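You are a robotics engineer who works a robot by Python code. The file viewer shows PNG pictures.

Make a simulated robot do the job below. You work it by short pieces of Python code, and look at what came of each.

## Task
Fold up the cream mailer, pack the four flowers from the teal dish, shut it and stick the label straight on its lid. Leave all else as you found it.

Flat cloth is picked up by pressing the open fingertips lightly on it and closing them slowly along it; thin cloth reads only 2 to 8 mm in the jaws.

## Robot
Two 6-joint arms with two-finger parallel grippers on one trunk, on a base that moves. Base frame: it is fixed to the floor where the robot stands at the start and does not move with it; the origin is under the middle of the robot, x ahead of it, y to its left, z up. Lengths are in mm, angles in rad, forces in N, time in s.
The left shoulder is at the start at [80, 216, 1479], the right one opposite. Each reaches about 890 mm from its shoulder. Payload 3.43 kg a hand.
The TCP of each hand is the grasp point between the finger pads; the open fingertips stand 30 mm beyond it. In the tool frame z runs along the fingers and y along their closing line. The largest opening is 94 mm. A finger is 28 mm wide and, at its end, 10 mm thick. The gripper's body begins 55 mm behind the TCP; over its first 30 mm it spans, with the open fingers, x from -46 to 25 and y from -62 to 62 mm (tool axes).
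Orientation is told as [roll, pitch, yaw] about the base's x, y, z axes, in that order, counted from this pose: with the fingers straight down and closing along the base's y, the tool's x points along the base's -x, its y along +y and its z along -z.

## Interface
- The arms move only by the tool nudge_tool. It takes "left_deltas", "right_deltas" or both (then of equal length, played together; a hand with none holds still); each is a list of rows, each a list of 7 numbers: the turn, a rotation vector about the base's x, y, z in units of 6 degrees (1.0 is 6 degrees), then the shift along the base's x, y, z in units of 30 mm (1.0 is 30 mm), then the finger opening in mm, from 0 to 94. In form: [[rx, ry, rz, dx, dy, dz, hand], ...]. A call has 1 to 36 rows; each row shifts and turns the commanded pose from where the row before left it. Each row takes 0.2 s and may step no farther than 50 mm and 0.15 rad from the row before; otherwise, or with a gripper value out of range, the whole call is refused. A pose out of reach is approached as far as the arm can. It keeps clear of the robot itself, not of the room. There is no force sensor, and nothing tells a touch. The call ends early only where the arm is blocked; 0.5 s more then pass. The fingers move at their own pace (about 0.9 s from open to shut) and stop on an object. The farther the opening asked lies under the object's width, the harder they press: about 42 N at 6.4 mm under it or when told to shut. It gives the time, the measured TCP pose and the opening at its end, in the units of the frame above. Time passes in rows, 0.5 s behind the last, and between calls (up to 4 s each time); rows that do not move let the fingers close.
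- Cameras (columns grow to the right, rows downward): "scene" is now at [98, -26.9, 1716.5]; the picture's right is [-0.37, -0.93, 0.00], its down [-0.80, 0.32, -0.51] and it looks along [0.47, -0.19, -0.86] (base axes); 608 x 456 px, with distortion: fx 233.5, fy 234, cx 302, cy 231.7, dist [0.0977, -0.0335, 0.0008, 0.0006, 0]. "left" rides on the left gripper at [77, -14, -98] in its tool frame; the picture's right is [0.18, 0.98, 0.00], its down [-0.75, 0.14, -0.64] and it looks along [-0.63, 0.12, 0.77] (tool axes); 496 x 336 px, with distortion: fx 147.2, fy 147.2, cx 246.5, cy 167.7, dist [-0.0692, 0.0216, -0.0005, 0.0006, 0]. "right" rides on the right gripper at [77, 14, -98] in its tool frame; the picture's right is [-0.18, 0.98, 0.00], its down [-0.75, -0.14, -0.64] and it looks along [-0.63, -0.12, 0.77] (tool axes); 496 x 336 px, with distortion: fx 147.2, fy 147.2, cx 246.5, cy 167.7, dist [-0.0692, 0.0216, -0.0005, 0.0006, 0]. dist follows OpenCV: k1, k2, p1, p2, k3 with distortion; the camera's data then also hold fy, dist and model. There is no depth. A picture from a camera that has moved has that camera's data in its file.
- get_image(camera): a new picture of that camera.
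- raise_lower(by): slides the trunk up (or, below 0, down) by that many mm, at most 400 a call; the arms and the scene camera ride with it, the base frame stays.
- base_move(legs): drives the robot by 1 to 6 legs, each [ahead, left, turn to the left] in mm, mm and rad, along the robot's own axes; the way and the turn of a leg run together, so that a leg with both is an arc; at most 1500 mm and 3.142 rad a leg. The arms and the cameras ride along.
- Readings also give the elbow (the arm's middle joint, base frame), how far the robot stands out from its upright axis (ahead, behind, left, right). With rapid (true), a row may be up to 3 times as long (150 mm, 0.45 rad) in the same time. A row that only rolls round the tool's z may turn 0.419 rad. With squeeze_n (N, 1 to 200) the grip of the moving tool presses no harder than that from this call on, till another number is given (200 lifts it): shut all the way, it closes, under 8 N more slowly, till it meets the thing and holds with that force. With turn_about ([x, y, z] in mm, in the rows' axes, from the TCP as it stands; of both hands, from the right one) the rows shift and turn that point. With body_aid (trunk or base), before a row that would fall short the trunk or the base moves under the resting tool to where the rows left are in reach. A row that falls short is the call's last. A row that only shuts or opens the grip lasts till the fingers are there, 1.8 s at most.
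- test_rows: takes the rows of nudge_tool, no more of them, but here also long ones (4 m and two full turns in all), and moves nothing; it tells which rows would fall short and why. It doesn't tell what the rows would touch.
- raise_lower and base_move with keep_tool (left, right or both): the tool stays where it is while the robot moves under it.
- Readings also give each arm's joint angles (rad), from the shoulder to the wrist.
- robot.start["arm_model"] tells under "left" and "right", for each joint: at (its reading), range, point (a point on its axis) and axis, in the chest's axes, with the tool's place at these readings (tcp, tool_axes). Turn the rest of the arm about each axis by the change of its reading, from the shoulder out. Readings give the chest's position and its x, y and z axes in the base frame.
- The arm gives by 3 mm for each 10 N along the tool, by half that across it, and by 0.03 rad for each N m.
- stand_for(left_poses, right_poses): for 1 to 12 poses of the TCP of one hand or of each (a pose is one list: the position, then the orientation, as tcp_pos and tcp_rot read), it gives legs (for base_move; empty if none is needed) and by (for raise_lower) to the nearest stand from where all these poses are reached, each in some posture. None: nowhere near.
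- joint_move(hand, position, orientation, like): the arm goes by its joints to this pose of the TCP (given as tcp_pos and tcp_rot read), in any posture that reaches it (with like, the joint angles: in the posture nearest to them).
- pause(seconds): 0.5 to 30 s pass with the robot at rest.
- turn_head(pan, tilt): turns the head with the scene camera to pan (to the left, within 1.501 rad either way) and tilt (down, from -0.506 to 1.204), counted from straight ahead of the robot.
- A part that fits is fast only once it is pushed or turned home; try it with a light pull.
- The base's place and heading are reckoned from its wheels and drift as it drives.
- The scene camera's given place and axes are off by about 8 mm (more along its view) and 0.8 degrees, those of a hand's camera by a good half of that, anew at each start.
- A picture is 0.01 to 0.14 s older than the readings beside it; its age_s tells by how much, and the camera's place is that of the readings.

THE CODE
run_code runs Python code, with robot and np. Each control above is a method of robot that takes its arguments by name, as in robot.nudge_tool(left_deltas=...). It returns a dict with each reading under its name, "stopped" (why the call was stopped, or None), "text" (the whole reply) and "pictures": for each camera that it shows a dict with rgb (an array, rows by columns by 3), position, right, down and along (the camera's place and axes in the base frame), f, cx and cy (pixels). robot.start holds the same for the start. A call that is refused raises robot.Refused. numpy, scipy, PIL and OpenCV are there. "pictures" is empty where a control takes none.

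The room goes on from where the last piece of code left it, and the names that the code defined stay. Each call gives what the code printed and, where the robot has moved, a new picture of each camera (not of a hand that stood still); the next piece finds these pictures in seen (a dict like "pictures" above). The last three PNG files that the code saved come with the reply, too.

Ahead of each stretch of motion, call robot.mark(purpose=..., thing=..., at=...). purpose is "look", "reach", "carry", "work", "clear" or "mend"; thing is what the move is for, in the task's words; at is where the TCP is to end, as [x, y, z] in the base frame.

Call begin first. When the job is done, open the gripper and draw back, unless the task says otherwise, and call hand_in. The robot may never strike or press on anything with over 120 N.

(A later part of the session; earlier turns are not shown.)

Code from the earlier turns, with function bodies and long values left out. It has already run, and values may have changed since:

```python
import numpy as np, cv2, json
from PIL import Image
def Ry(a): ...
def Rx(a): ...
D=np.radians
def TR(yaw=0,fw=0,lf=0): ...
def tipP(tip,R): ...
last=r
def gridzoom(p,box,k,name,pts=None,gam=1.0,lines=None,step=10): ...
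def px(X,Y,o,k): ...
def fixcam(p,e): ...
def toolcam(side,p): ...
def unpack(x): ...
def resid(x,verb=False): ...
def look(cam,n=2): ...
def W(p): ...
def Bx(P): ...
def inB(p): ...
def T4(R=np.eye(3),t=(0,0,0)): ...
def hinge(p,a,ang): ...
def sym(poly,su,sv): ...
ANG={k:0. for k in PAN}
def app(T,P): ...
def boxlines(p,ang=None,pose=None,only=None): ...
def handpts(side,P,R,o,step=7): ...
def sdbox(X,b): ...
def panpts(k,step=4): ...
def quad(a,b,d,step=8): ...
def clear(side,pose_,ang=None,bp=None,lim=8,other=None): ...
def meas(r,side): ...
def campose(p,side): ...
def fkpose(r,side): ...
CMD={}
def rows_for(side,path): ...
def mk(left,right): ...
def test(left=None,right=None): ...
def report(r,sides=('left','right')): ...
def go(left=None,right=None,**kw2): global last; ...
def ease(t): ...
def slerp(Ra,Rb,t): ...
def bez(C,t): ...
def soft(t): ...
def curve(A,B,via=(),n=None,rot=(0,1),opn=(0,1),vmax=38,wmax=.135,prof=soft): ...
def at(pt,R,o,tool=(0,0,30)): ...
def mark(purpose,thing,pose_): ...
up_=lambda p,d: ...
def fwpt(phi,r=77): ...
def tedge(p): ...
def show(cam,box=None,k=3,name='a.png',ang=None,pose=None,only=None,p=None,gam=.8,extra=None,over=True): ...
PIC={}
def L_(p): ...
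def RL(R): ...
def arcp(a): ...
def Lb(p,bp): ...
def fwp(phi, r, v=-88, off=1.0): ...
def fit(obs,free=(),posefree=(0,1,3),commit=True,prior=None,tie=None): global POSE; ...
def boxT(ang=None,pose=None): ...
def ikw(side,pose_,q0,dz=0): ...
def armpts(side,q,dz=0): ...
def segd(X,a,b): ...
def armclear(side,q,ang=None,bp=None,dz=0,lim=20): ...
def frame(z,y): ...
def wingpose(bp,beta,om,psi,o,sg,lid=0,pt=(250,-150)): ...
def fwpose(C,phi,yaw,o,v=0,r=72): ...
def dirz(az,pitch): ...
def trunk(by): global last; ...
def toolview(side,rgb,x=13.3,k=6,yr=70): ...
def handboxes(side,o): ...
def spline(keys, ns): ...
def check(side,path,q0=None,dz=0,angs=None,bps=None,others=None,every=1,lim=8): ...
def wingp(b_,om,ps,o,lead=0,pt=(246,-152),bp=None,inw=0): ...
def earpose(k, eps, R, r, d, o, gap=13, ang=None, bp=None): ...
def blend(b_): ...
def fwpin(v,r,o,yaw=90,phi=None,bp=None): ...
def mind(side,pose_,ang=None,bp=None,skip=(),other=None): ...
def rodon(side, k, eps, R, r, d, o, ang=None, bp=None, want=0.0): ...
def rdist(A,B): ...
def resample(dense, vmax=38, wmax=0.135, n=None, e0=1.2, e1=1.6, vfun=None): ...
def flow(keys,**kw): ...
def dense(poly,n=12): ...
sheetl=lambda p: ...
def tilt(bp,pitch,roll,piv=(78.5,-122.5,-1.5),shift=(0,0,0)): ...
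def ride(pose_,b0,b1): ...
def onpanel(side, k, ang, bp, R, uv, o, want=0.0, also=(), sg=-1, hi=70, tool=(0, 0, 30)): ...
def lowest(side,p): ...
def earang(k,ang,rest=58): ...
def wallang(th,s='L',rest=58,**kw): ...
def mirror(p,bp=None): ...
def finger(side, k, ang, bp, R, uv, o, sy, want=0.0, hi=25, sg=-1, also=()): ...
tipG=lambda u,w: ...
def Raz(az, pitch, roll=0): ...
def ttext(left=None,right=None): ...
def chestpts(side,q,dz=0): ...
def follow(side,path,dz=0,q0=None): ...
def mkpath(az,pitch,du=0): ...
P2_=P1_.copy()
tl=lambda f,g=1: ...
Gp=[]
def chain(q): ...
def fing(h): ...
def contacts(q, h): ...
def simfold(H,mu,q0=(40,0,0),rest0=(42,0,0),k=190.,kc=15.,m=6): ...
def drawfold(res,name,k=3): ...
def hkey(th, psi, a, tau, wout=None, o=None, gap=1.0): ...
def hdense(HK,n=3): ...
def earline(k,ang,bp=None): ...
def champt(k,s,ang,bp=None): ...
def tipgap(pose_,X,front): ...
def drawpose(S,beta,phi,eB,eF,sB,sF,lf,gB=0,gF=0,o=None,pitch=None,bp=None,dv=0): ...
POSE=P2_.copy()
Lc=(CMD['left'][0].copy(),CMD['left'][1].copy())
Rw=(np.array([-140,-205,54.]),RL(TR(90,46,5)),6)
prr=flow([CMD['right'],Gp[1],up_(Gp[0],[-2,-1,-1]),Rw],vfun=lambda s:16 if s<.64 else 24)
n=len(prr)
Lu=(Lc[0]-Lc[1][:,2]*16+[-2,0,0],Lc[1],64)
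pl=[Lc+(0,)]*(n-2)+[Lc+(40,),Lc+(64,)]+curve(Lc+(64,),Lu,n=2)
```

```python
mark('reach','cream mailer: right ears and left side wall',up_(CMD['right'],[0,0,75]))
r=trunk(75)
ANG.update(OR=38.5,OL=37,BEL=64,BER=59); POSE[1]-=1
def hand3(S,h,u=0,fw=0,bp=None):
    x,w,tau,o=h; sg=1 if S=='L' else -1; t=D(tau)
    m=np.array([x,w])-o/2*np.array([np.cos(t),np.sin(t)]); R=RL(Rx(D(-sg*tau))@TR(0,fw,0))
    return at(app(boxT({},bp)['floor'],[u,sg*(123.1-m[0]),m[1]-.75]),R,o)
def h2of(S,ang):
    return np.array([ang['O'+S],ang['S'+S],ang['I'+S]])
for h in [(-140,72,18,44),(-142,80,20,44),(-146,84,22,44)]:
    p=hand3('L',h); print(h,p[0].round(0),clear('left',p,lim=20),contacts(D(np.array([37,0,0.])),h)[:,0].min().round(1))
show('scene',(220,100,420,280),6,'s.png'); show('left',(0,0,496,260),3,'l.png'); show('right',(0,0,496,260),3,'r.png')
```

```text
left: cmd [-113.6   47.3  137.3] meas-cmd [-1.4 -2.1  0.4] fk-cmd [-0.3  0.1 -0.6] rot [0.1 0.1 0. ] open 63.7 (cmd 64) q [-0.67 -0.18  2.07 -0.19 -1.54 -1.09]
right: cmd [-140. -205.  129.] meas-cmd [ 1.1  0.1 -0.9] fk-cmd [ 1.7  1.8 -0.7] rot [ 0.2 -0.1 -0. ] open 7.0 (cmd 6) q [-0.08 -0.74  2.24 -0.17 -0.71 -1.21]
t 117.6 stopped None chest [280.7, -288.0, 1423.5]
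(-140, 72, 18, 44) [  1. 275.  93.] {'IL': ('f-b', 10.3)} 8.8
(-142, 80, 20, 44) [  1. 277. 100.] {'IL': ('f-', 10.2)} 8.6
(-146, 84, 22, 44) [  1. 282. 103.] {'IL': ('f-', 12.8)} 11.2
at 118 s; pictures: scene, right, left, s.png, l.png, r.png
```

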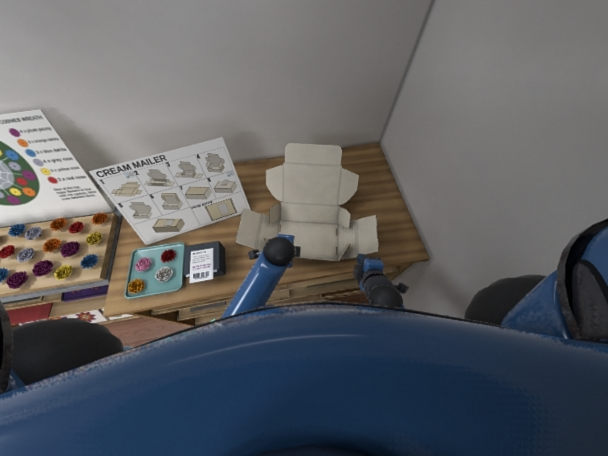

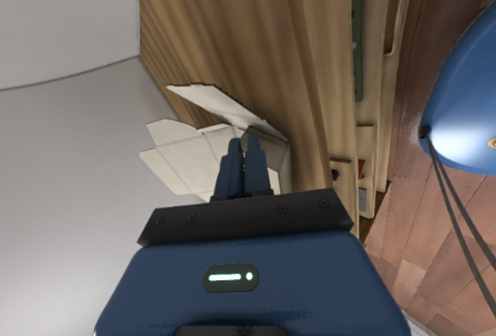

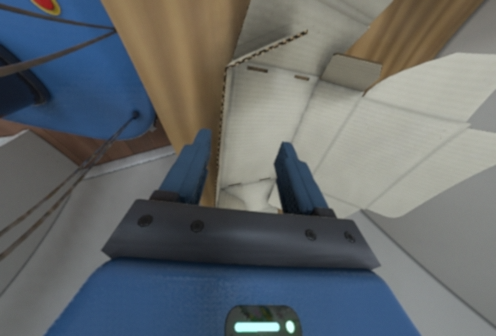

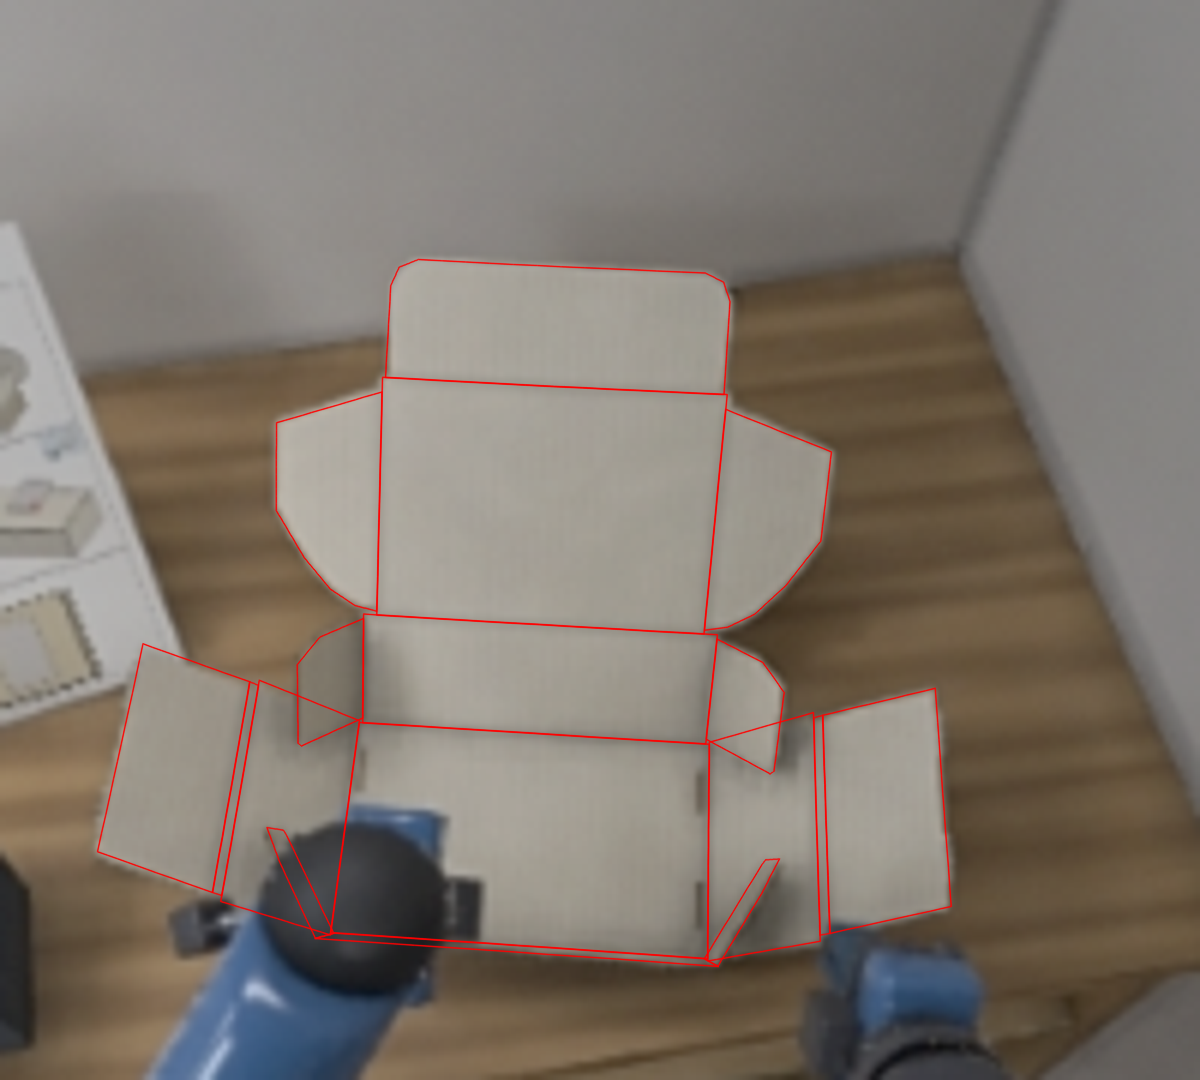

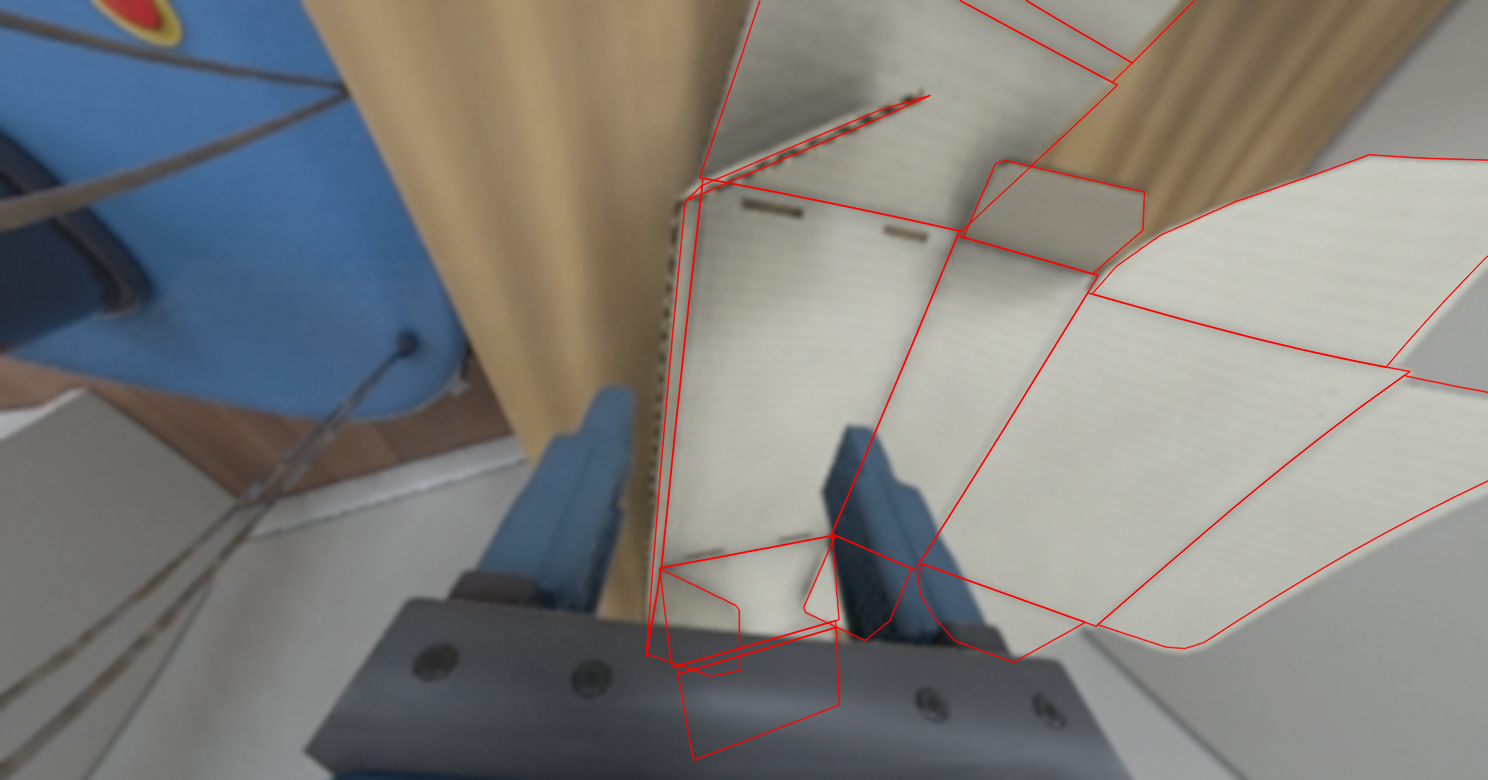

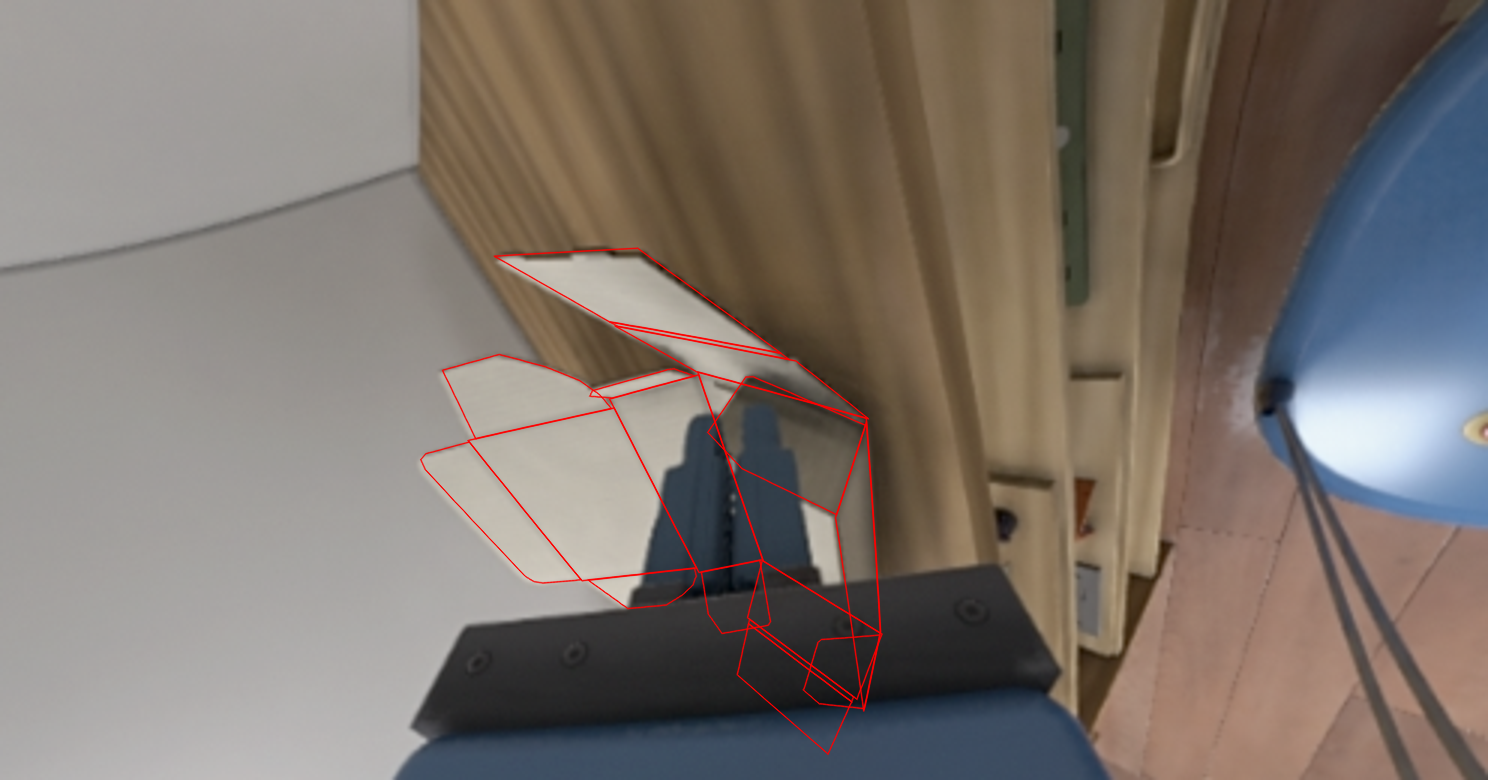

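```python
def quant(path,o0,step=3.2):
    # no opening steps under 3 mm (they would go by way of a wider one)
    out=[]; cur=o0; fin=path[-1][2]
    for P,R,o in path:
        if abs(o-cur)>=step and (abs(o-fin)>=step or o==fin): cur=o
        out.append((P,R,cur))
    return out
S0=hand3('L',(-142,78,20,50))
Rl=CMD['left'][1]
kl=[CMD['left'],(np.array([-72,140,162.]),slerp(Rl,S0[1],.42),64),(np.array([-20,245,164.]),slerp(Rl,S0[1],.82),64),up_(S0,[-2,8,30]),S0]
pl=flow(kl); pl=[(p[0],p[1],64 if i<5 else 50) for i,p in enumerate(pl)]
D0,a0,_=drawpose('R',48,67,59,62,14,14,18,o=94,pitch=3); Dpre=up_(D0,[3,-2,10])
kr=[CMD['right'],(np.array([-62,-192,152.]),slerp(CMD['right'][1],D0[1],.6),60),Dpre]
prr=quant(flow(kr,n=len(pl)),6); prr=[(p[0],p[1],min(94,6+14*(i+1))) for i,p in enumerate(prr)]
check('left',pl,others=prr,lim=15); check('right',prr,others=pl,lim=15); test(pl,prr)
```

```text
l 0 [-111.   54.  139.] o64 q [-0.63 -0.16  2.07 -0.17 -1.56 -1.08]  dq0.04 
l 1 [-104.   71.  144.] o64 q [-0.55 -0.14  2.07 -0.12 -1.62 -1.03]  dq0.07 
l 2 [-97.  88. 149.] o64 q [-0.48 -0.11  2.07 -0.08 -1.68 -0.98]  dq0.08 
l 3 [-89. 105. 153.] o64 q [-0.4  -0.08  2.06 -0.04 -1.74 -0.92]  dq0.08 
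l 4 [-81. 123. 158.] o64 q [-0.32 -0.04  2.04  0.01 -1.79 -0.86]  dq0.08 
l 5 [-71. 141. 162.] o50 q [-0.25  0.    2.01  0.05 -1.85 -0.8 ]  dq0.08 
l 6 [-61. 161. 166.] o50 q [-0.17  0.05  1.98  0.1  -1.89 -0.73]  dq0.08 
l 7 [-50. 182. 169.] o50 q [-0.1   0.1   1.93  0.14 -1.93 -0.66]  dq0.07 
l 8 [-39. 203. 170.] o50 q [-0.03  0.15  1.86  0.19 -1.96 -0.59]  dq0.07 
l 9 [-29. 224. 169.] o50 q [ 0.04  0.19  1.79  0.23 -1.98 -0.52]  dq0.07 
l 10 [-20. 245. 164.] o50 q [ 0.1   0.24  1.71  0.27 -1.98 -0.45]  dq0.08 
l 11 [-12. 266. 156.] o50 q [ 0.16  0.28  1.61  0.3  -1.97 -0.38]  dq0.09 
l 12 [ -4. 285. 140.] o50 q [ 0.21  0.32  1.49  0.33 -1.93 -0.31]  dq0.12 
l 13 [  0. 284. 108.] o50 q [ 0.21  0.33  1.38  0.34 -1.83 -0.31]  dq0.11 IL:f-=11
l 14 [  1. 280.  97.] o50 q [ 0.2   0.33  1.35  0.33 -1.8  -0.31]  dq0.03 IL:f-=11
r 0 [-137. -204.  131.] o20 q [-0.05 -0.72  2.25 -0.12 -0.76 -1.27]  dq0.06 
r 1 [-129. -203.  136.] o34 q [-0.   -0.67  2.27 -0.03 -0.88 -1.37]  dq0.12 
r 2 [-120. -201.  140.] o48 q [ 0.04 -0.62  2.29  0.04 -1.01 -1.42]  dq0.13 
r 3 [-112. -199.  144.] o62 q [ 0.06 -0.56  2.3   0.08 -1.14 -1.46]  dq0.13 
r 4 [-103. -198.  148.] o76 q [ 0.09 -0.49  2.29  0.12 -1.26 -1.48]  dq0.12 
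r 5 [ -93. -196.  150.] o90 q [ 0.11 -0.43  2.28  0.14 -1.37 -1.49]  dq0.12 
r 6 [ -83. -195.  152.] o94 q [ 0.12 -0.36  2.25  0.17 -1.48 -1.49]  dq0.11 
r 7 [ -71. -193.  152.] o94 q [ 0.13 -0.28  2.21  0.2  -1.58 -1.49]  dq0.10 
r 8 [ -59. -192.  152.] o94 q [ 0.14 -0.21  2.16  0.22 -1.66 -1.49]  dq0.08 
r 9 [ -45. -190.  149.] o94 q [ 0.15 -0.14  2.09  0.24 -1.73 -1.49]  dq0.07 
r 10 [ -30. -189.  145.] o94 q [ 0.16 -0.06  2.01  0.27 -1.78 -1.49]  dq0.08 
r 11 [ -14. -187.  140.] o94 q [ 0.16  0.01  1.91  0.29 -1.82 -1.48]  dq0.10 
r 12 [   3. -186.  135.] o94 q [ 0.17  0.09  1.8   0.31 -1.86 -1.49]  dq0.11 
r 13 [  18. -185.  129.] o94 q [ 0.17  0.15  1.7   0.32 -1.87 -1.49]  dq0.11 BER:f-=12
r 14 [  23. -185.  127.] o94 q [ 0.17  0.18  1.66  0.33 -1.88 -1.49]  dq0.04 BER:f-=11
left_deltas 15 rows, max step 32.1 mm 0.134 rad
right_deltas 15 rows, max step 17.6 mm 0.065 rad
every row is in reach
at 118 s; pictures: scene
```

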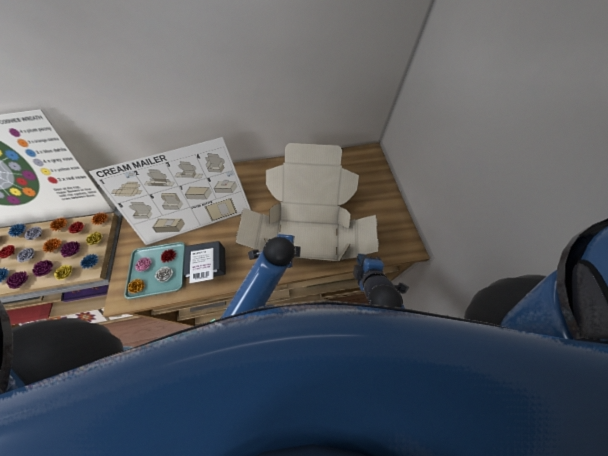

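```python
mark('reach','cream mailer: right ears and left side wall',Dpre)
r=go(pl,prr,squeeze_n=30)
show('scene',(220,100,420,280),6,'s.png'); show('left',(0,0,496,260),3,'l.png'); show('right',(0,0,496,260),3,'r.png')
```

```text
left: cmd [  0.7 280.2  96.9] meas-cmd [-1.4  0.6  0.4] fk-cmd [0.1 0.1 1.1] rot [-0.1 -0.2  0. ] open 49.7 (cmd 50) q [ 0.2   0.32  1.37  0.34 -1.8  -0.31]
right: cmd [  22.8 -184.6  127.2] meas-cmd [1. 1. 0.] fk-cmd [ 1.7  1.3 -0.3] rot [-0.1 -0.2  0.2] open 93.9 (cmd 94) q [ 0.17  0.18  1.66  0.33 -1.88 -1.49]
t 121.2 stopped None chest [280.3, -287.8, 1423.5]
at 121 s; pictures: scene, right, left, s.png, l.png, r.png
```

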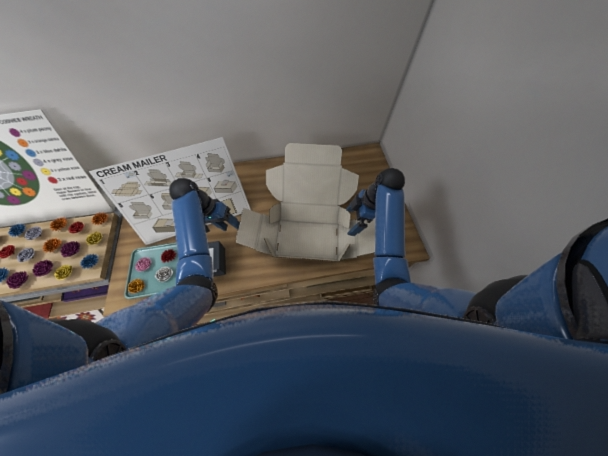

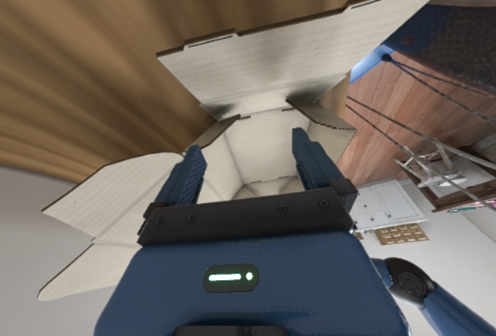

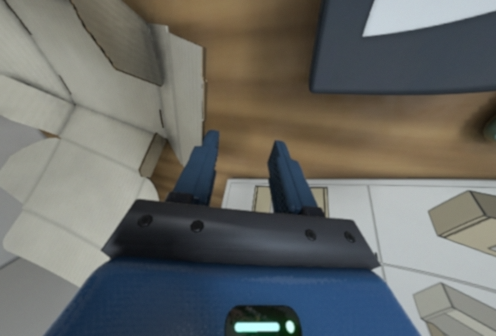

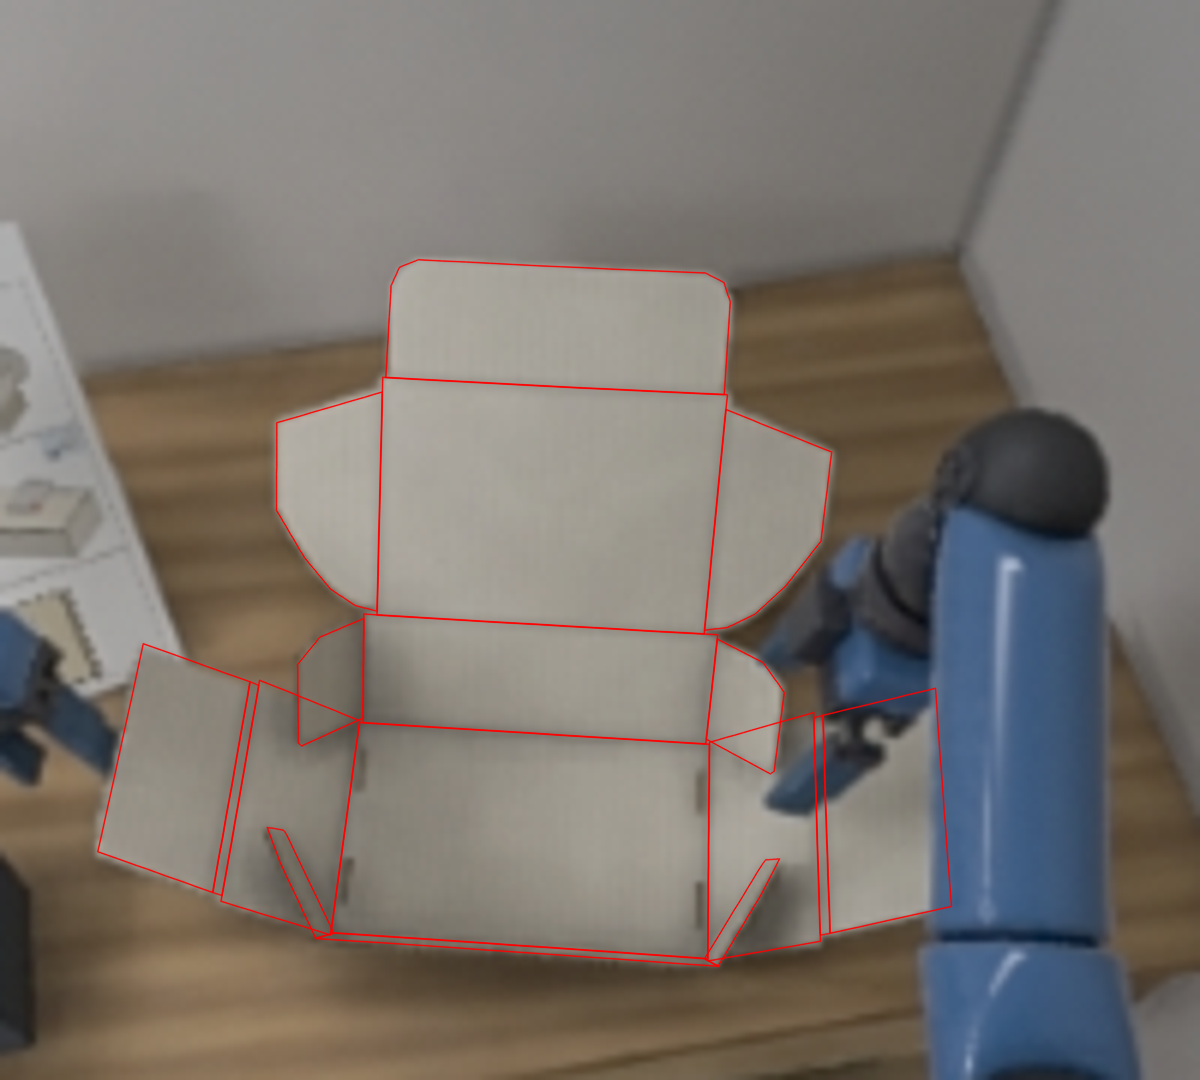

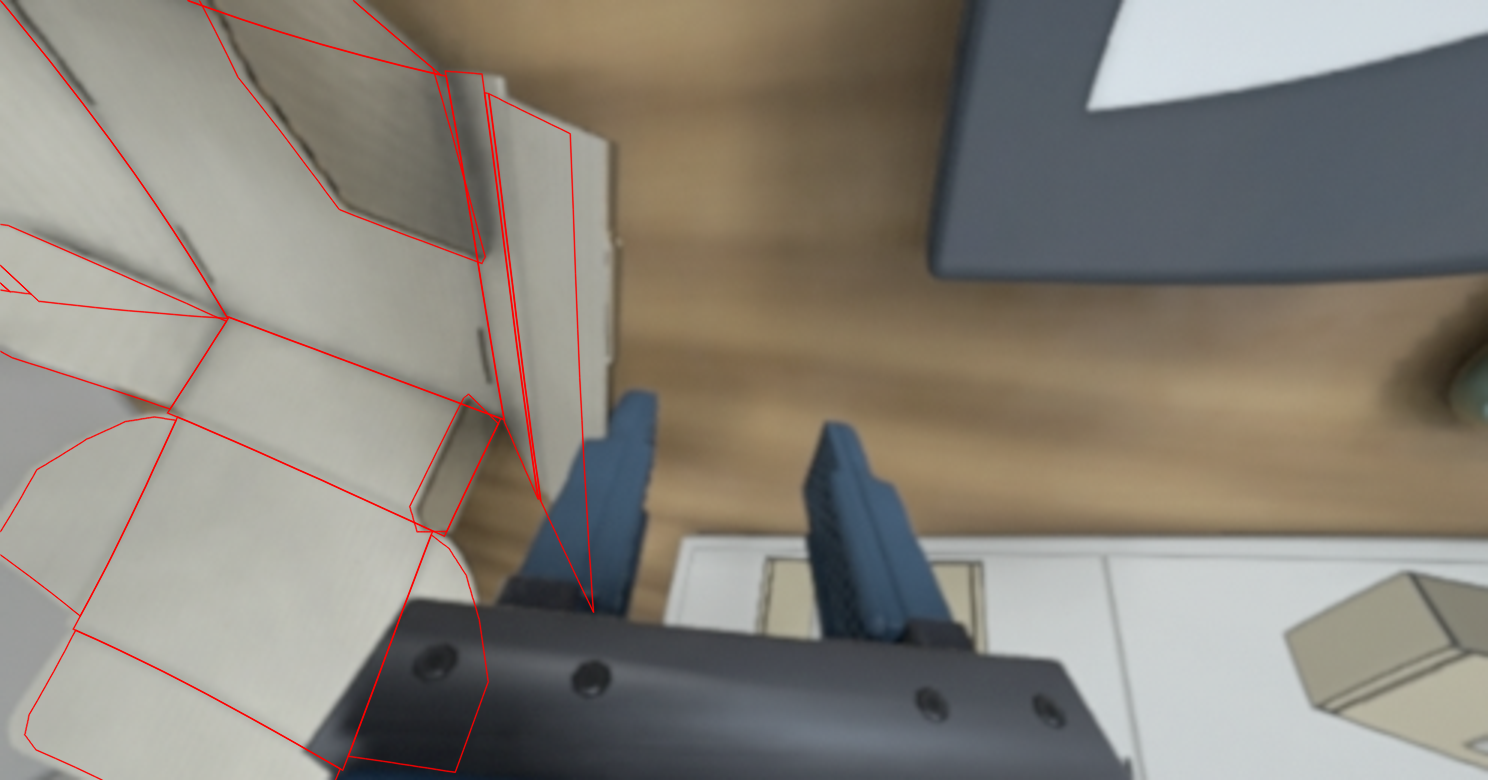

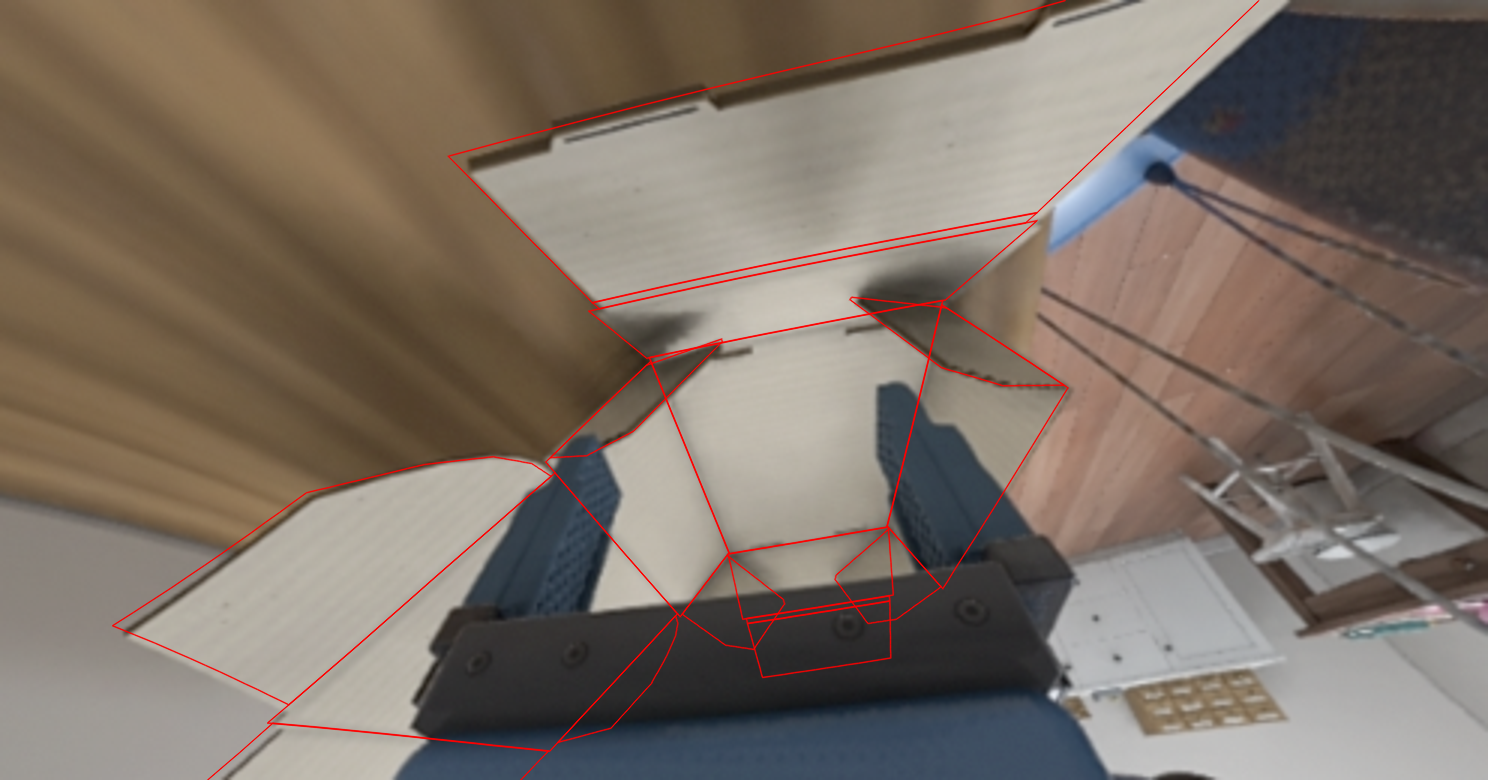

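```python
gridzoom(PIC['right'],(160,90,380,170),7,'r.png',lines=None,gam=.7)
gridzoom(PIC['right'],(160,90,380,170),7,'r2.png',lines=boxlines(PIC['right'],None,None,['BER','FER','floor']),gam=.7)
im=toolview('right',PIC['right']['rgb']); Image.fromarray(im).save('t.png')
```

```text
at 121 s; pictures: r.png, r2.png, t.png
```

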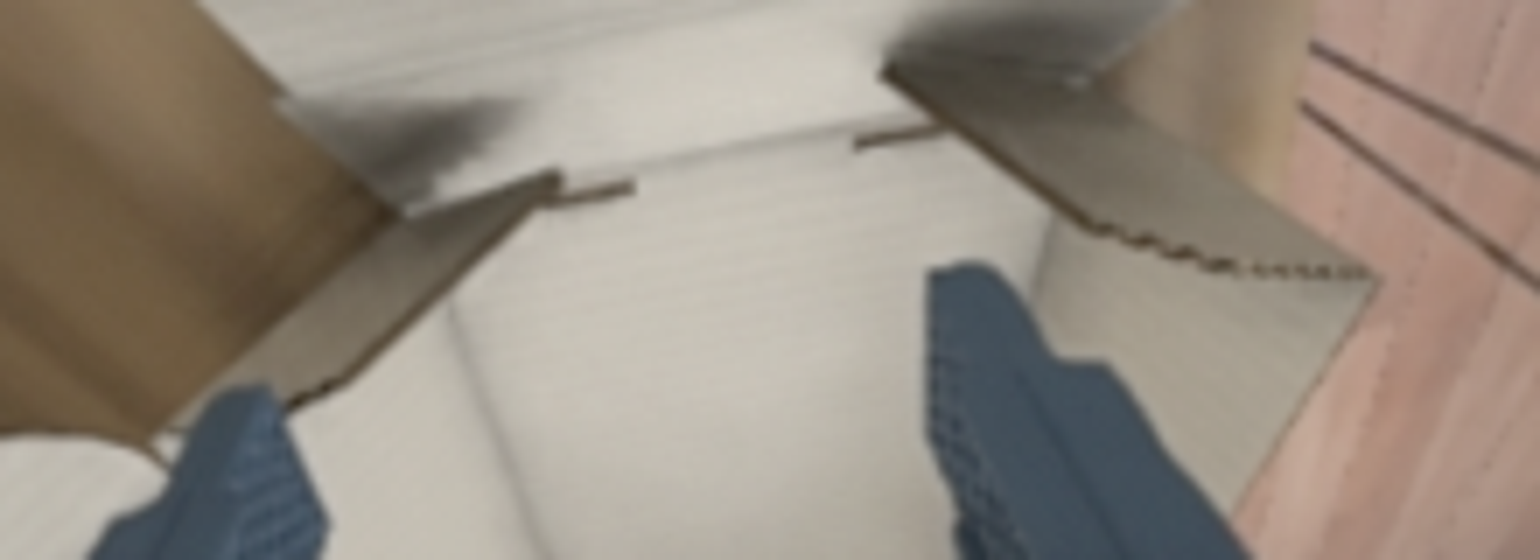

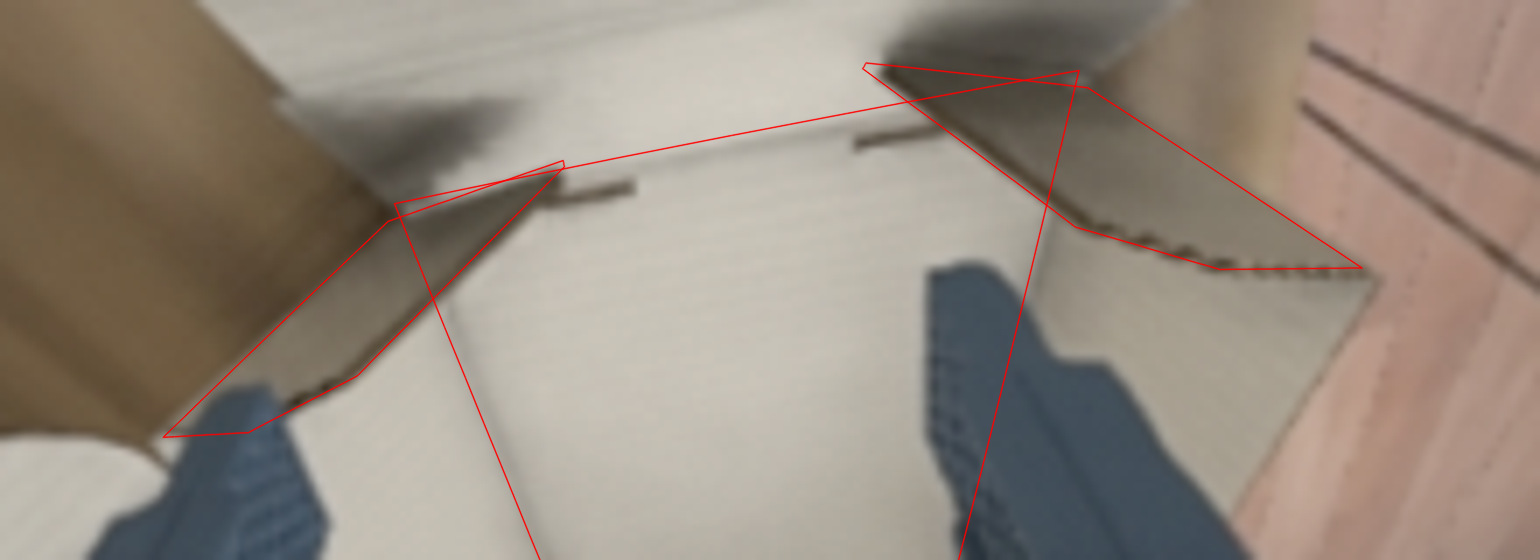

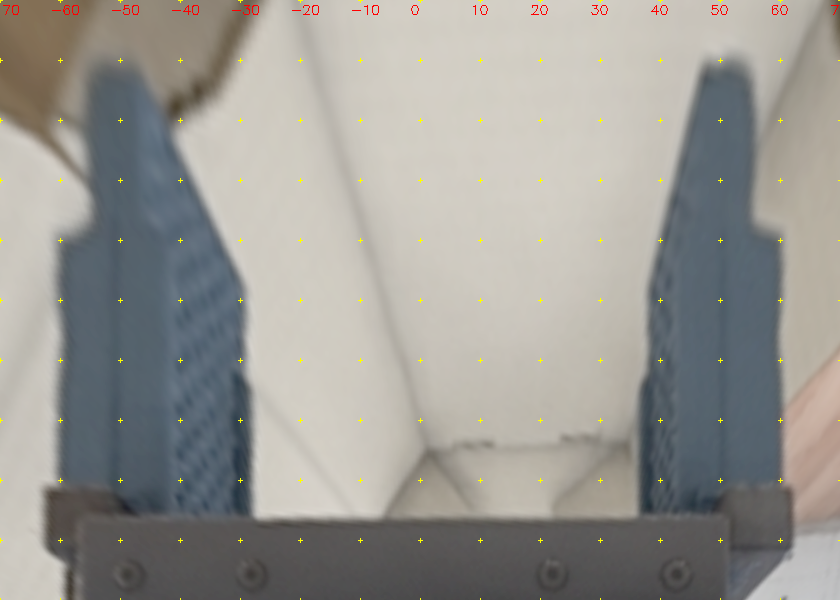

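```python
POSE[0]-=1; POSE[1]+=.5
OFFR=np.array([-1,-1,0.])
Ds=[drawpose('R',b,67,e,62,s,14,18,gB=g,o=94,pitch=pt) for b,e,s,g,pt in [(49,60,15,0,3),(58,70,15,-.6,3),(66,77,15,-.8,2)]]
for p,a,g in Ds: print(p[0].round(1),g)
pa=flow([CMD['right']]+[up_(d[0],OFFR) for d in Ds],vmax=7,e0=1,e1=1.5); print(len(pa),[p[0].round(0) for p in pa])
mark('work','cream mailer: draw the back wall upright by its ear',pa[-1])
r=go(None,pa)
A_=Ds[-1][1]
show('scene',(220,100,420,280),6,'s.png',ang=A_); show('left',(0,0,496,260),3,'l.png',ang=A_); show('right',(120,50,400,200),5,'r.png',ang=A_)
```

```text
[  17.9 -180.7  117.4] (0.0, nan, np.float64(0.0))
[   0.8 -170.1  118.1] (-0.6, nan, np.float64(0.0))
[ -13.6 -162.1  115.2] (-0.8, 1.3, np.float64(0.0))
9 [array([  22., -184.,  124.]), array([  19., -183.,  119.]), array([  14., -180.,  116.]), array([   8., -176.,  117.]), array([   3., -173.,  118.]), array([  -2., -170.,  118.]), array([  -8., -167.,  117.]), array([ -13., -164.,  116.]), array([ -15., -163.,  115.])]
left: cmd [  0.7 280.2  96.9] meas-cmd [-1.7  0.4  0.7] fk-cmd [-1.8 -0.3  0.7] rot [-0.  -0.2 -0.1] open 49.7 (cmd 50) q [ 0.2   0.32  1.37  0.34 -1.8  -0.31]
right: cmd [ -14.6 -163.1  115.2] meas-cmd [-0.1  0.   2.2] fk-cmd [-0.1  1.4  2.4] rot [-0.1 -0.4 -0. ] open 93.9 (cmd 94) q [ 0.12  0.06  1.78  0.33 -1.84 -1.44]
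t 123.3 stopped None chest [279.2, -288.2, 1423.7]
at 123 s; pictures: scene, right, s.png, l.png, r.png
```

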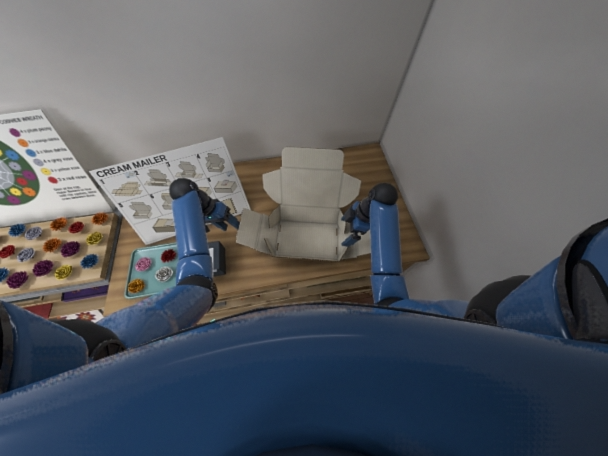

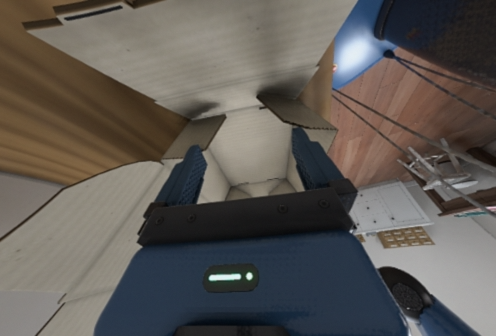

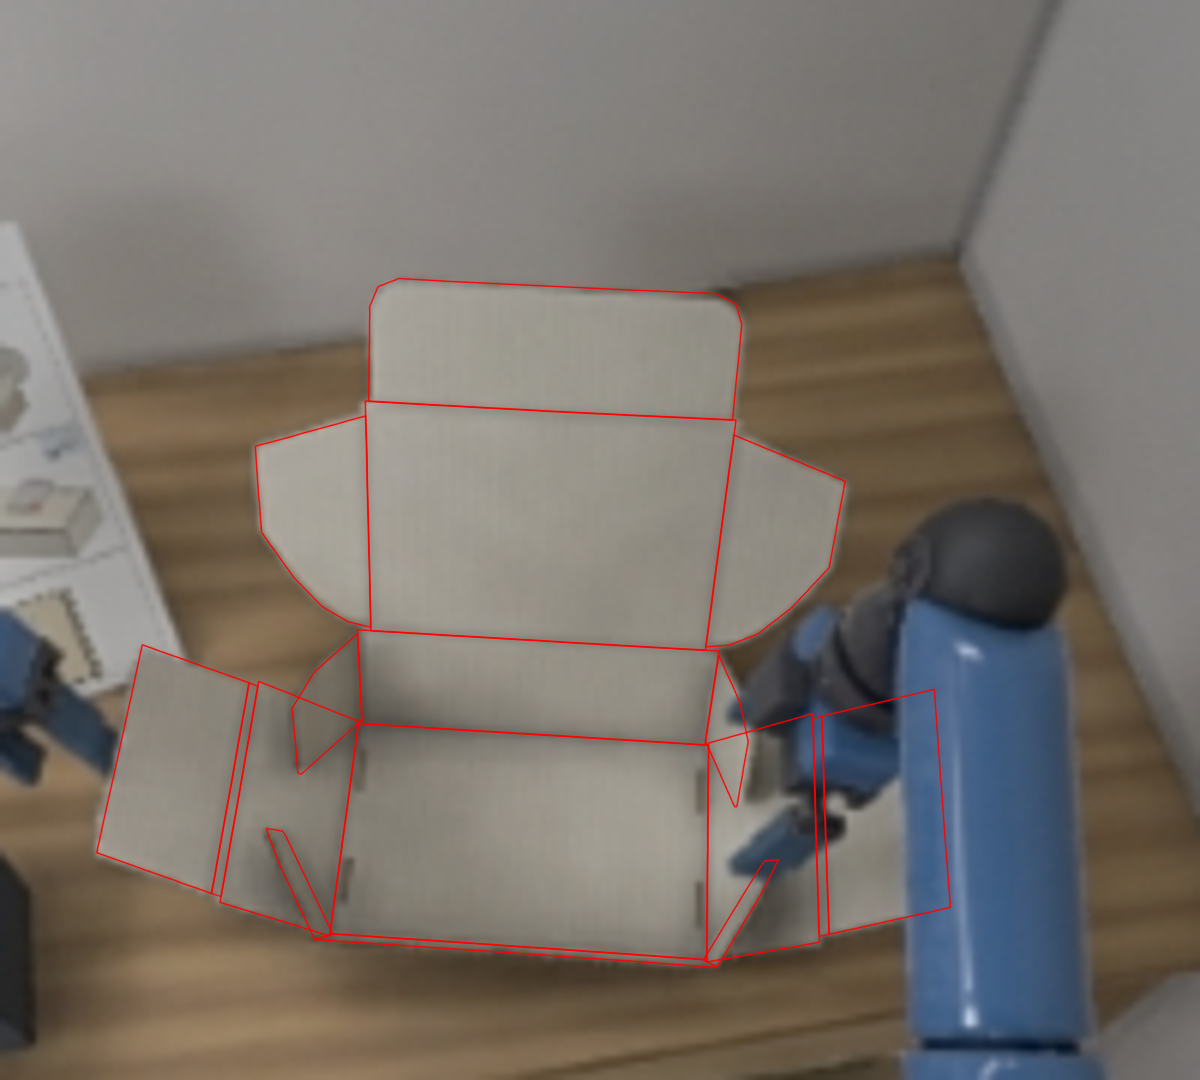

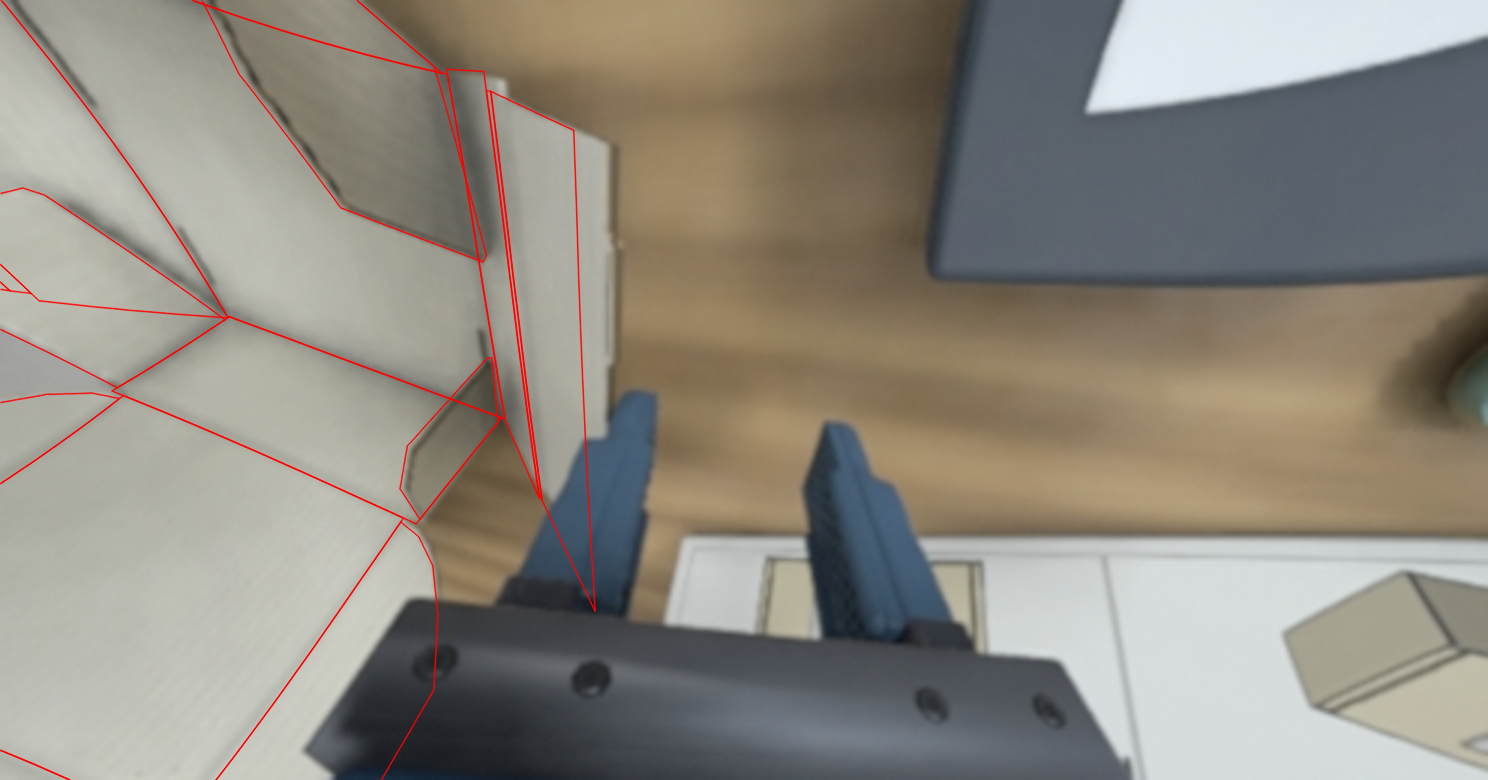

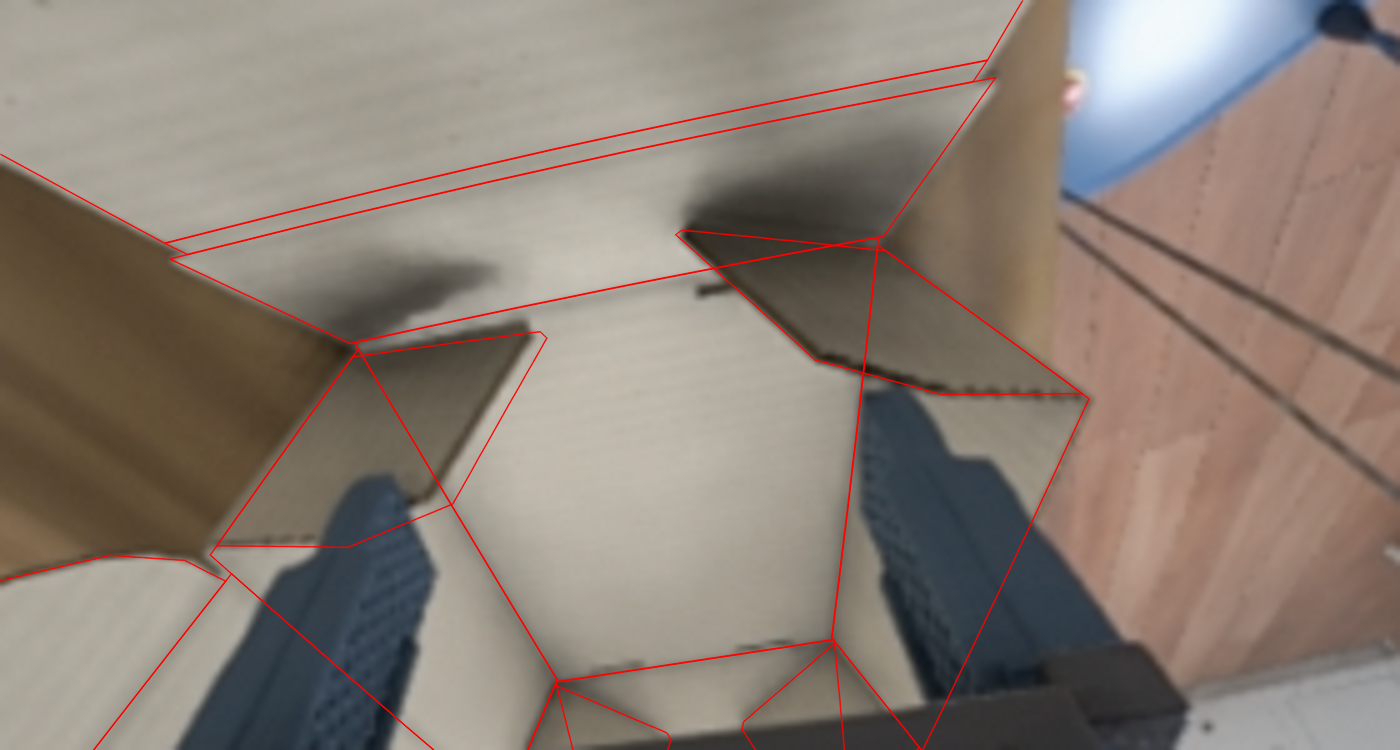

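```python
ps_,pl_,pr_=PIC['scene'],PIC['left'],PIC['right']
obs=[(ps_,(220,100),6,[('floor',(41.5,-116.6),(701,791)),('floor',(-41.5,-116.6),(700,905)),('floor',(41.5,116.6),(361,768)),('floor',(-41.5,116.6),(345,880)),
   ('WL',(278,180),(255,443)),('WR',(278,-180),(845,480)),('tuck',((381,-90),(381,90)),(550,285))]),
 (pr_,(120,50),5,[('BER',(138.5,-194.5),(432,495)),('BER',(85,-194.5),(527,328)),('FER',(-138.5,-194.5),(820,358)),('FER',(-85,-194.5),(685,232)),('FER',(-151.4,-170.3),(940,391)),('FER',(-153.5,-120),(1087,397)),('BER',(153.5,-120),(213,548)),('floor',(-27,-116.6),(697,292)),('floor',(41.5,116.6),(617,668)),('floor',(-41.5,116.6),(763,646))])]
ANG.update(BW=65,BER=72)
_=fit(obs,free=['BW','lid','FW','FER','BER'])
Pm,Rm=meas(last,'right'); pm=(Pm,Rm,94.)
for k,fr in (('BER',False),('FER',True)):
    print(k,'gap',tipgap(pm,earline(k,{}),fr),[((champt(k,s,{})-Pm)@Rm).round(1) for s in (0,14,27.5)])
```

```text
pose [ -8.6 -16.6   0.   -1.9   0.    0. ] {'BW': 65.1, 'lid': -4.4, 'FW': 66.6, 'FER': 61.0, 'BER': 73.2} res [-0.7  0.1 -0.8 -0.1 -0.4  0.2 -0.3  0.  -0.2  0.1 -0.3 -0.  -0.  -0.2
 -0.2  1.1 -0.1 -0.  -0.3 -1.4  0.   1.   0.5 -1.2 -0.3 -0.3 -0.5  0.4
 -0.2 -0.  -0.1 -0.1 -0.1  0.   0.  -0.  -0.   0. ]
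BER gap 1.235860014388411 [array([  6.2, -41.4,  31.5]), array([  2.6, -54.9,  31.3]), array([ -0.9, -67.9,  31. ])]
FER gap 3.4756183212049194 [array([20.8, 40.9, 32.9]), array([14.5, 53.3, 33.4]), array([ 8.5, 65.3, 33.9])]
at 123 s; pictures: none, as the robot has not moved
```

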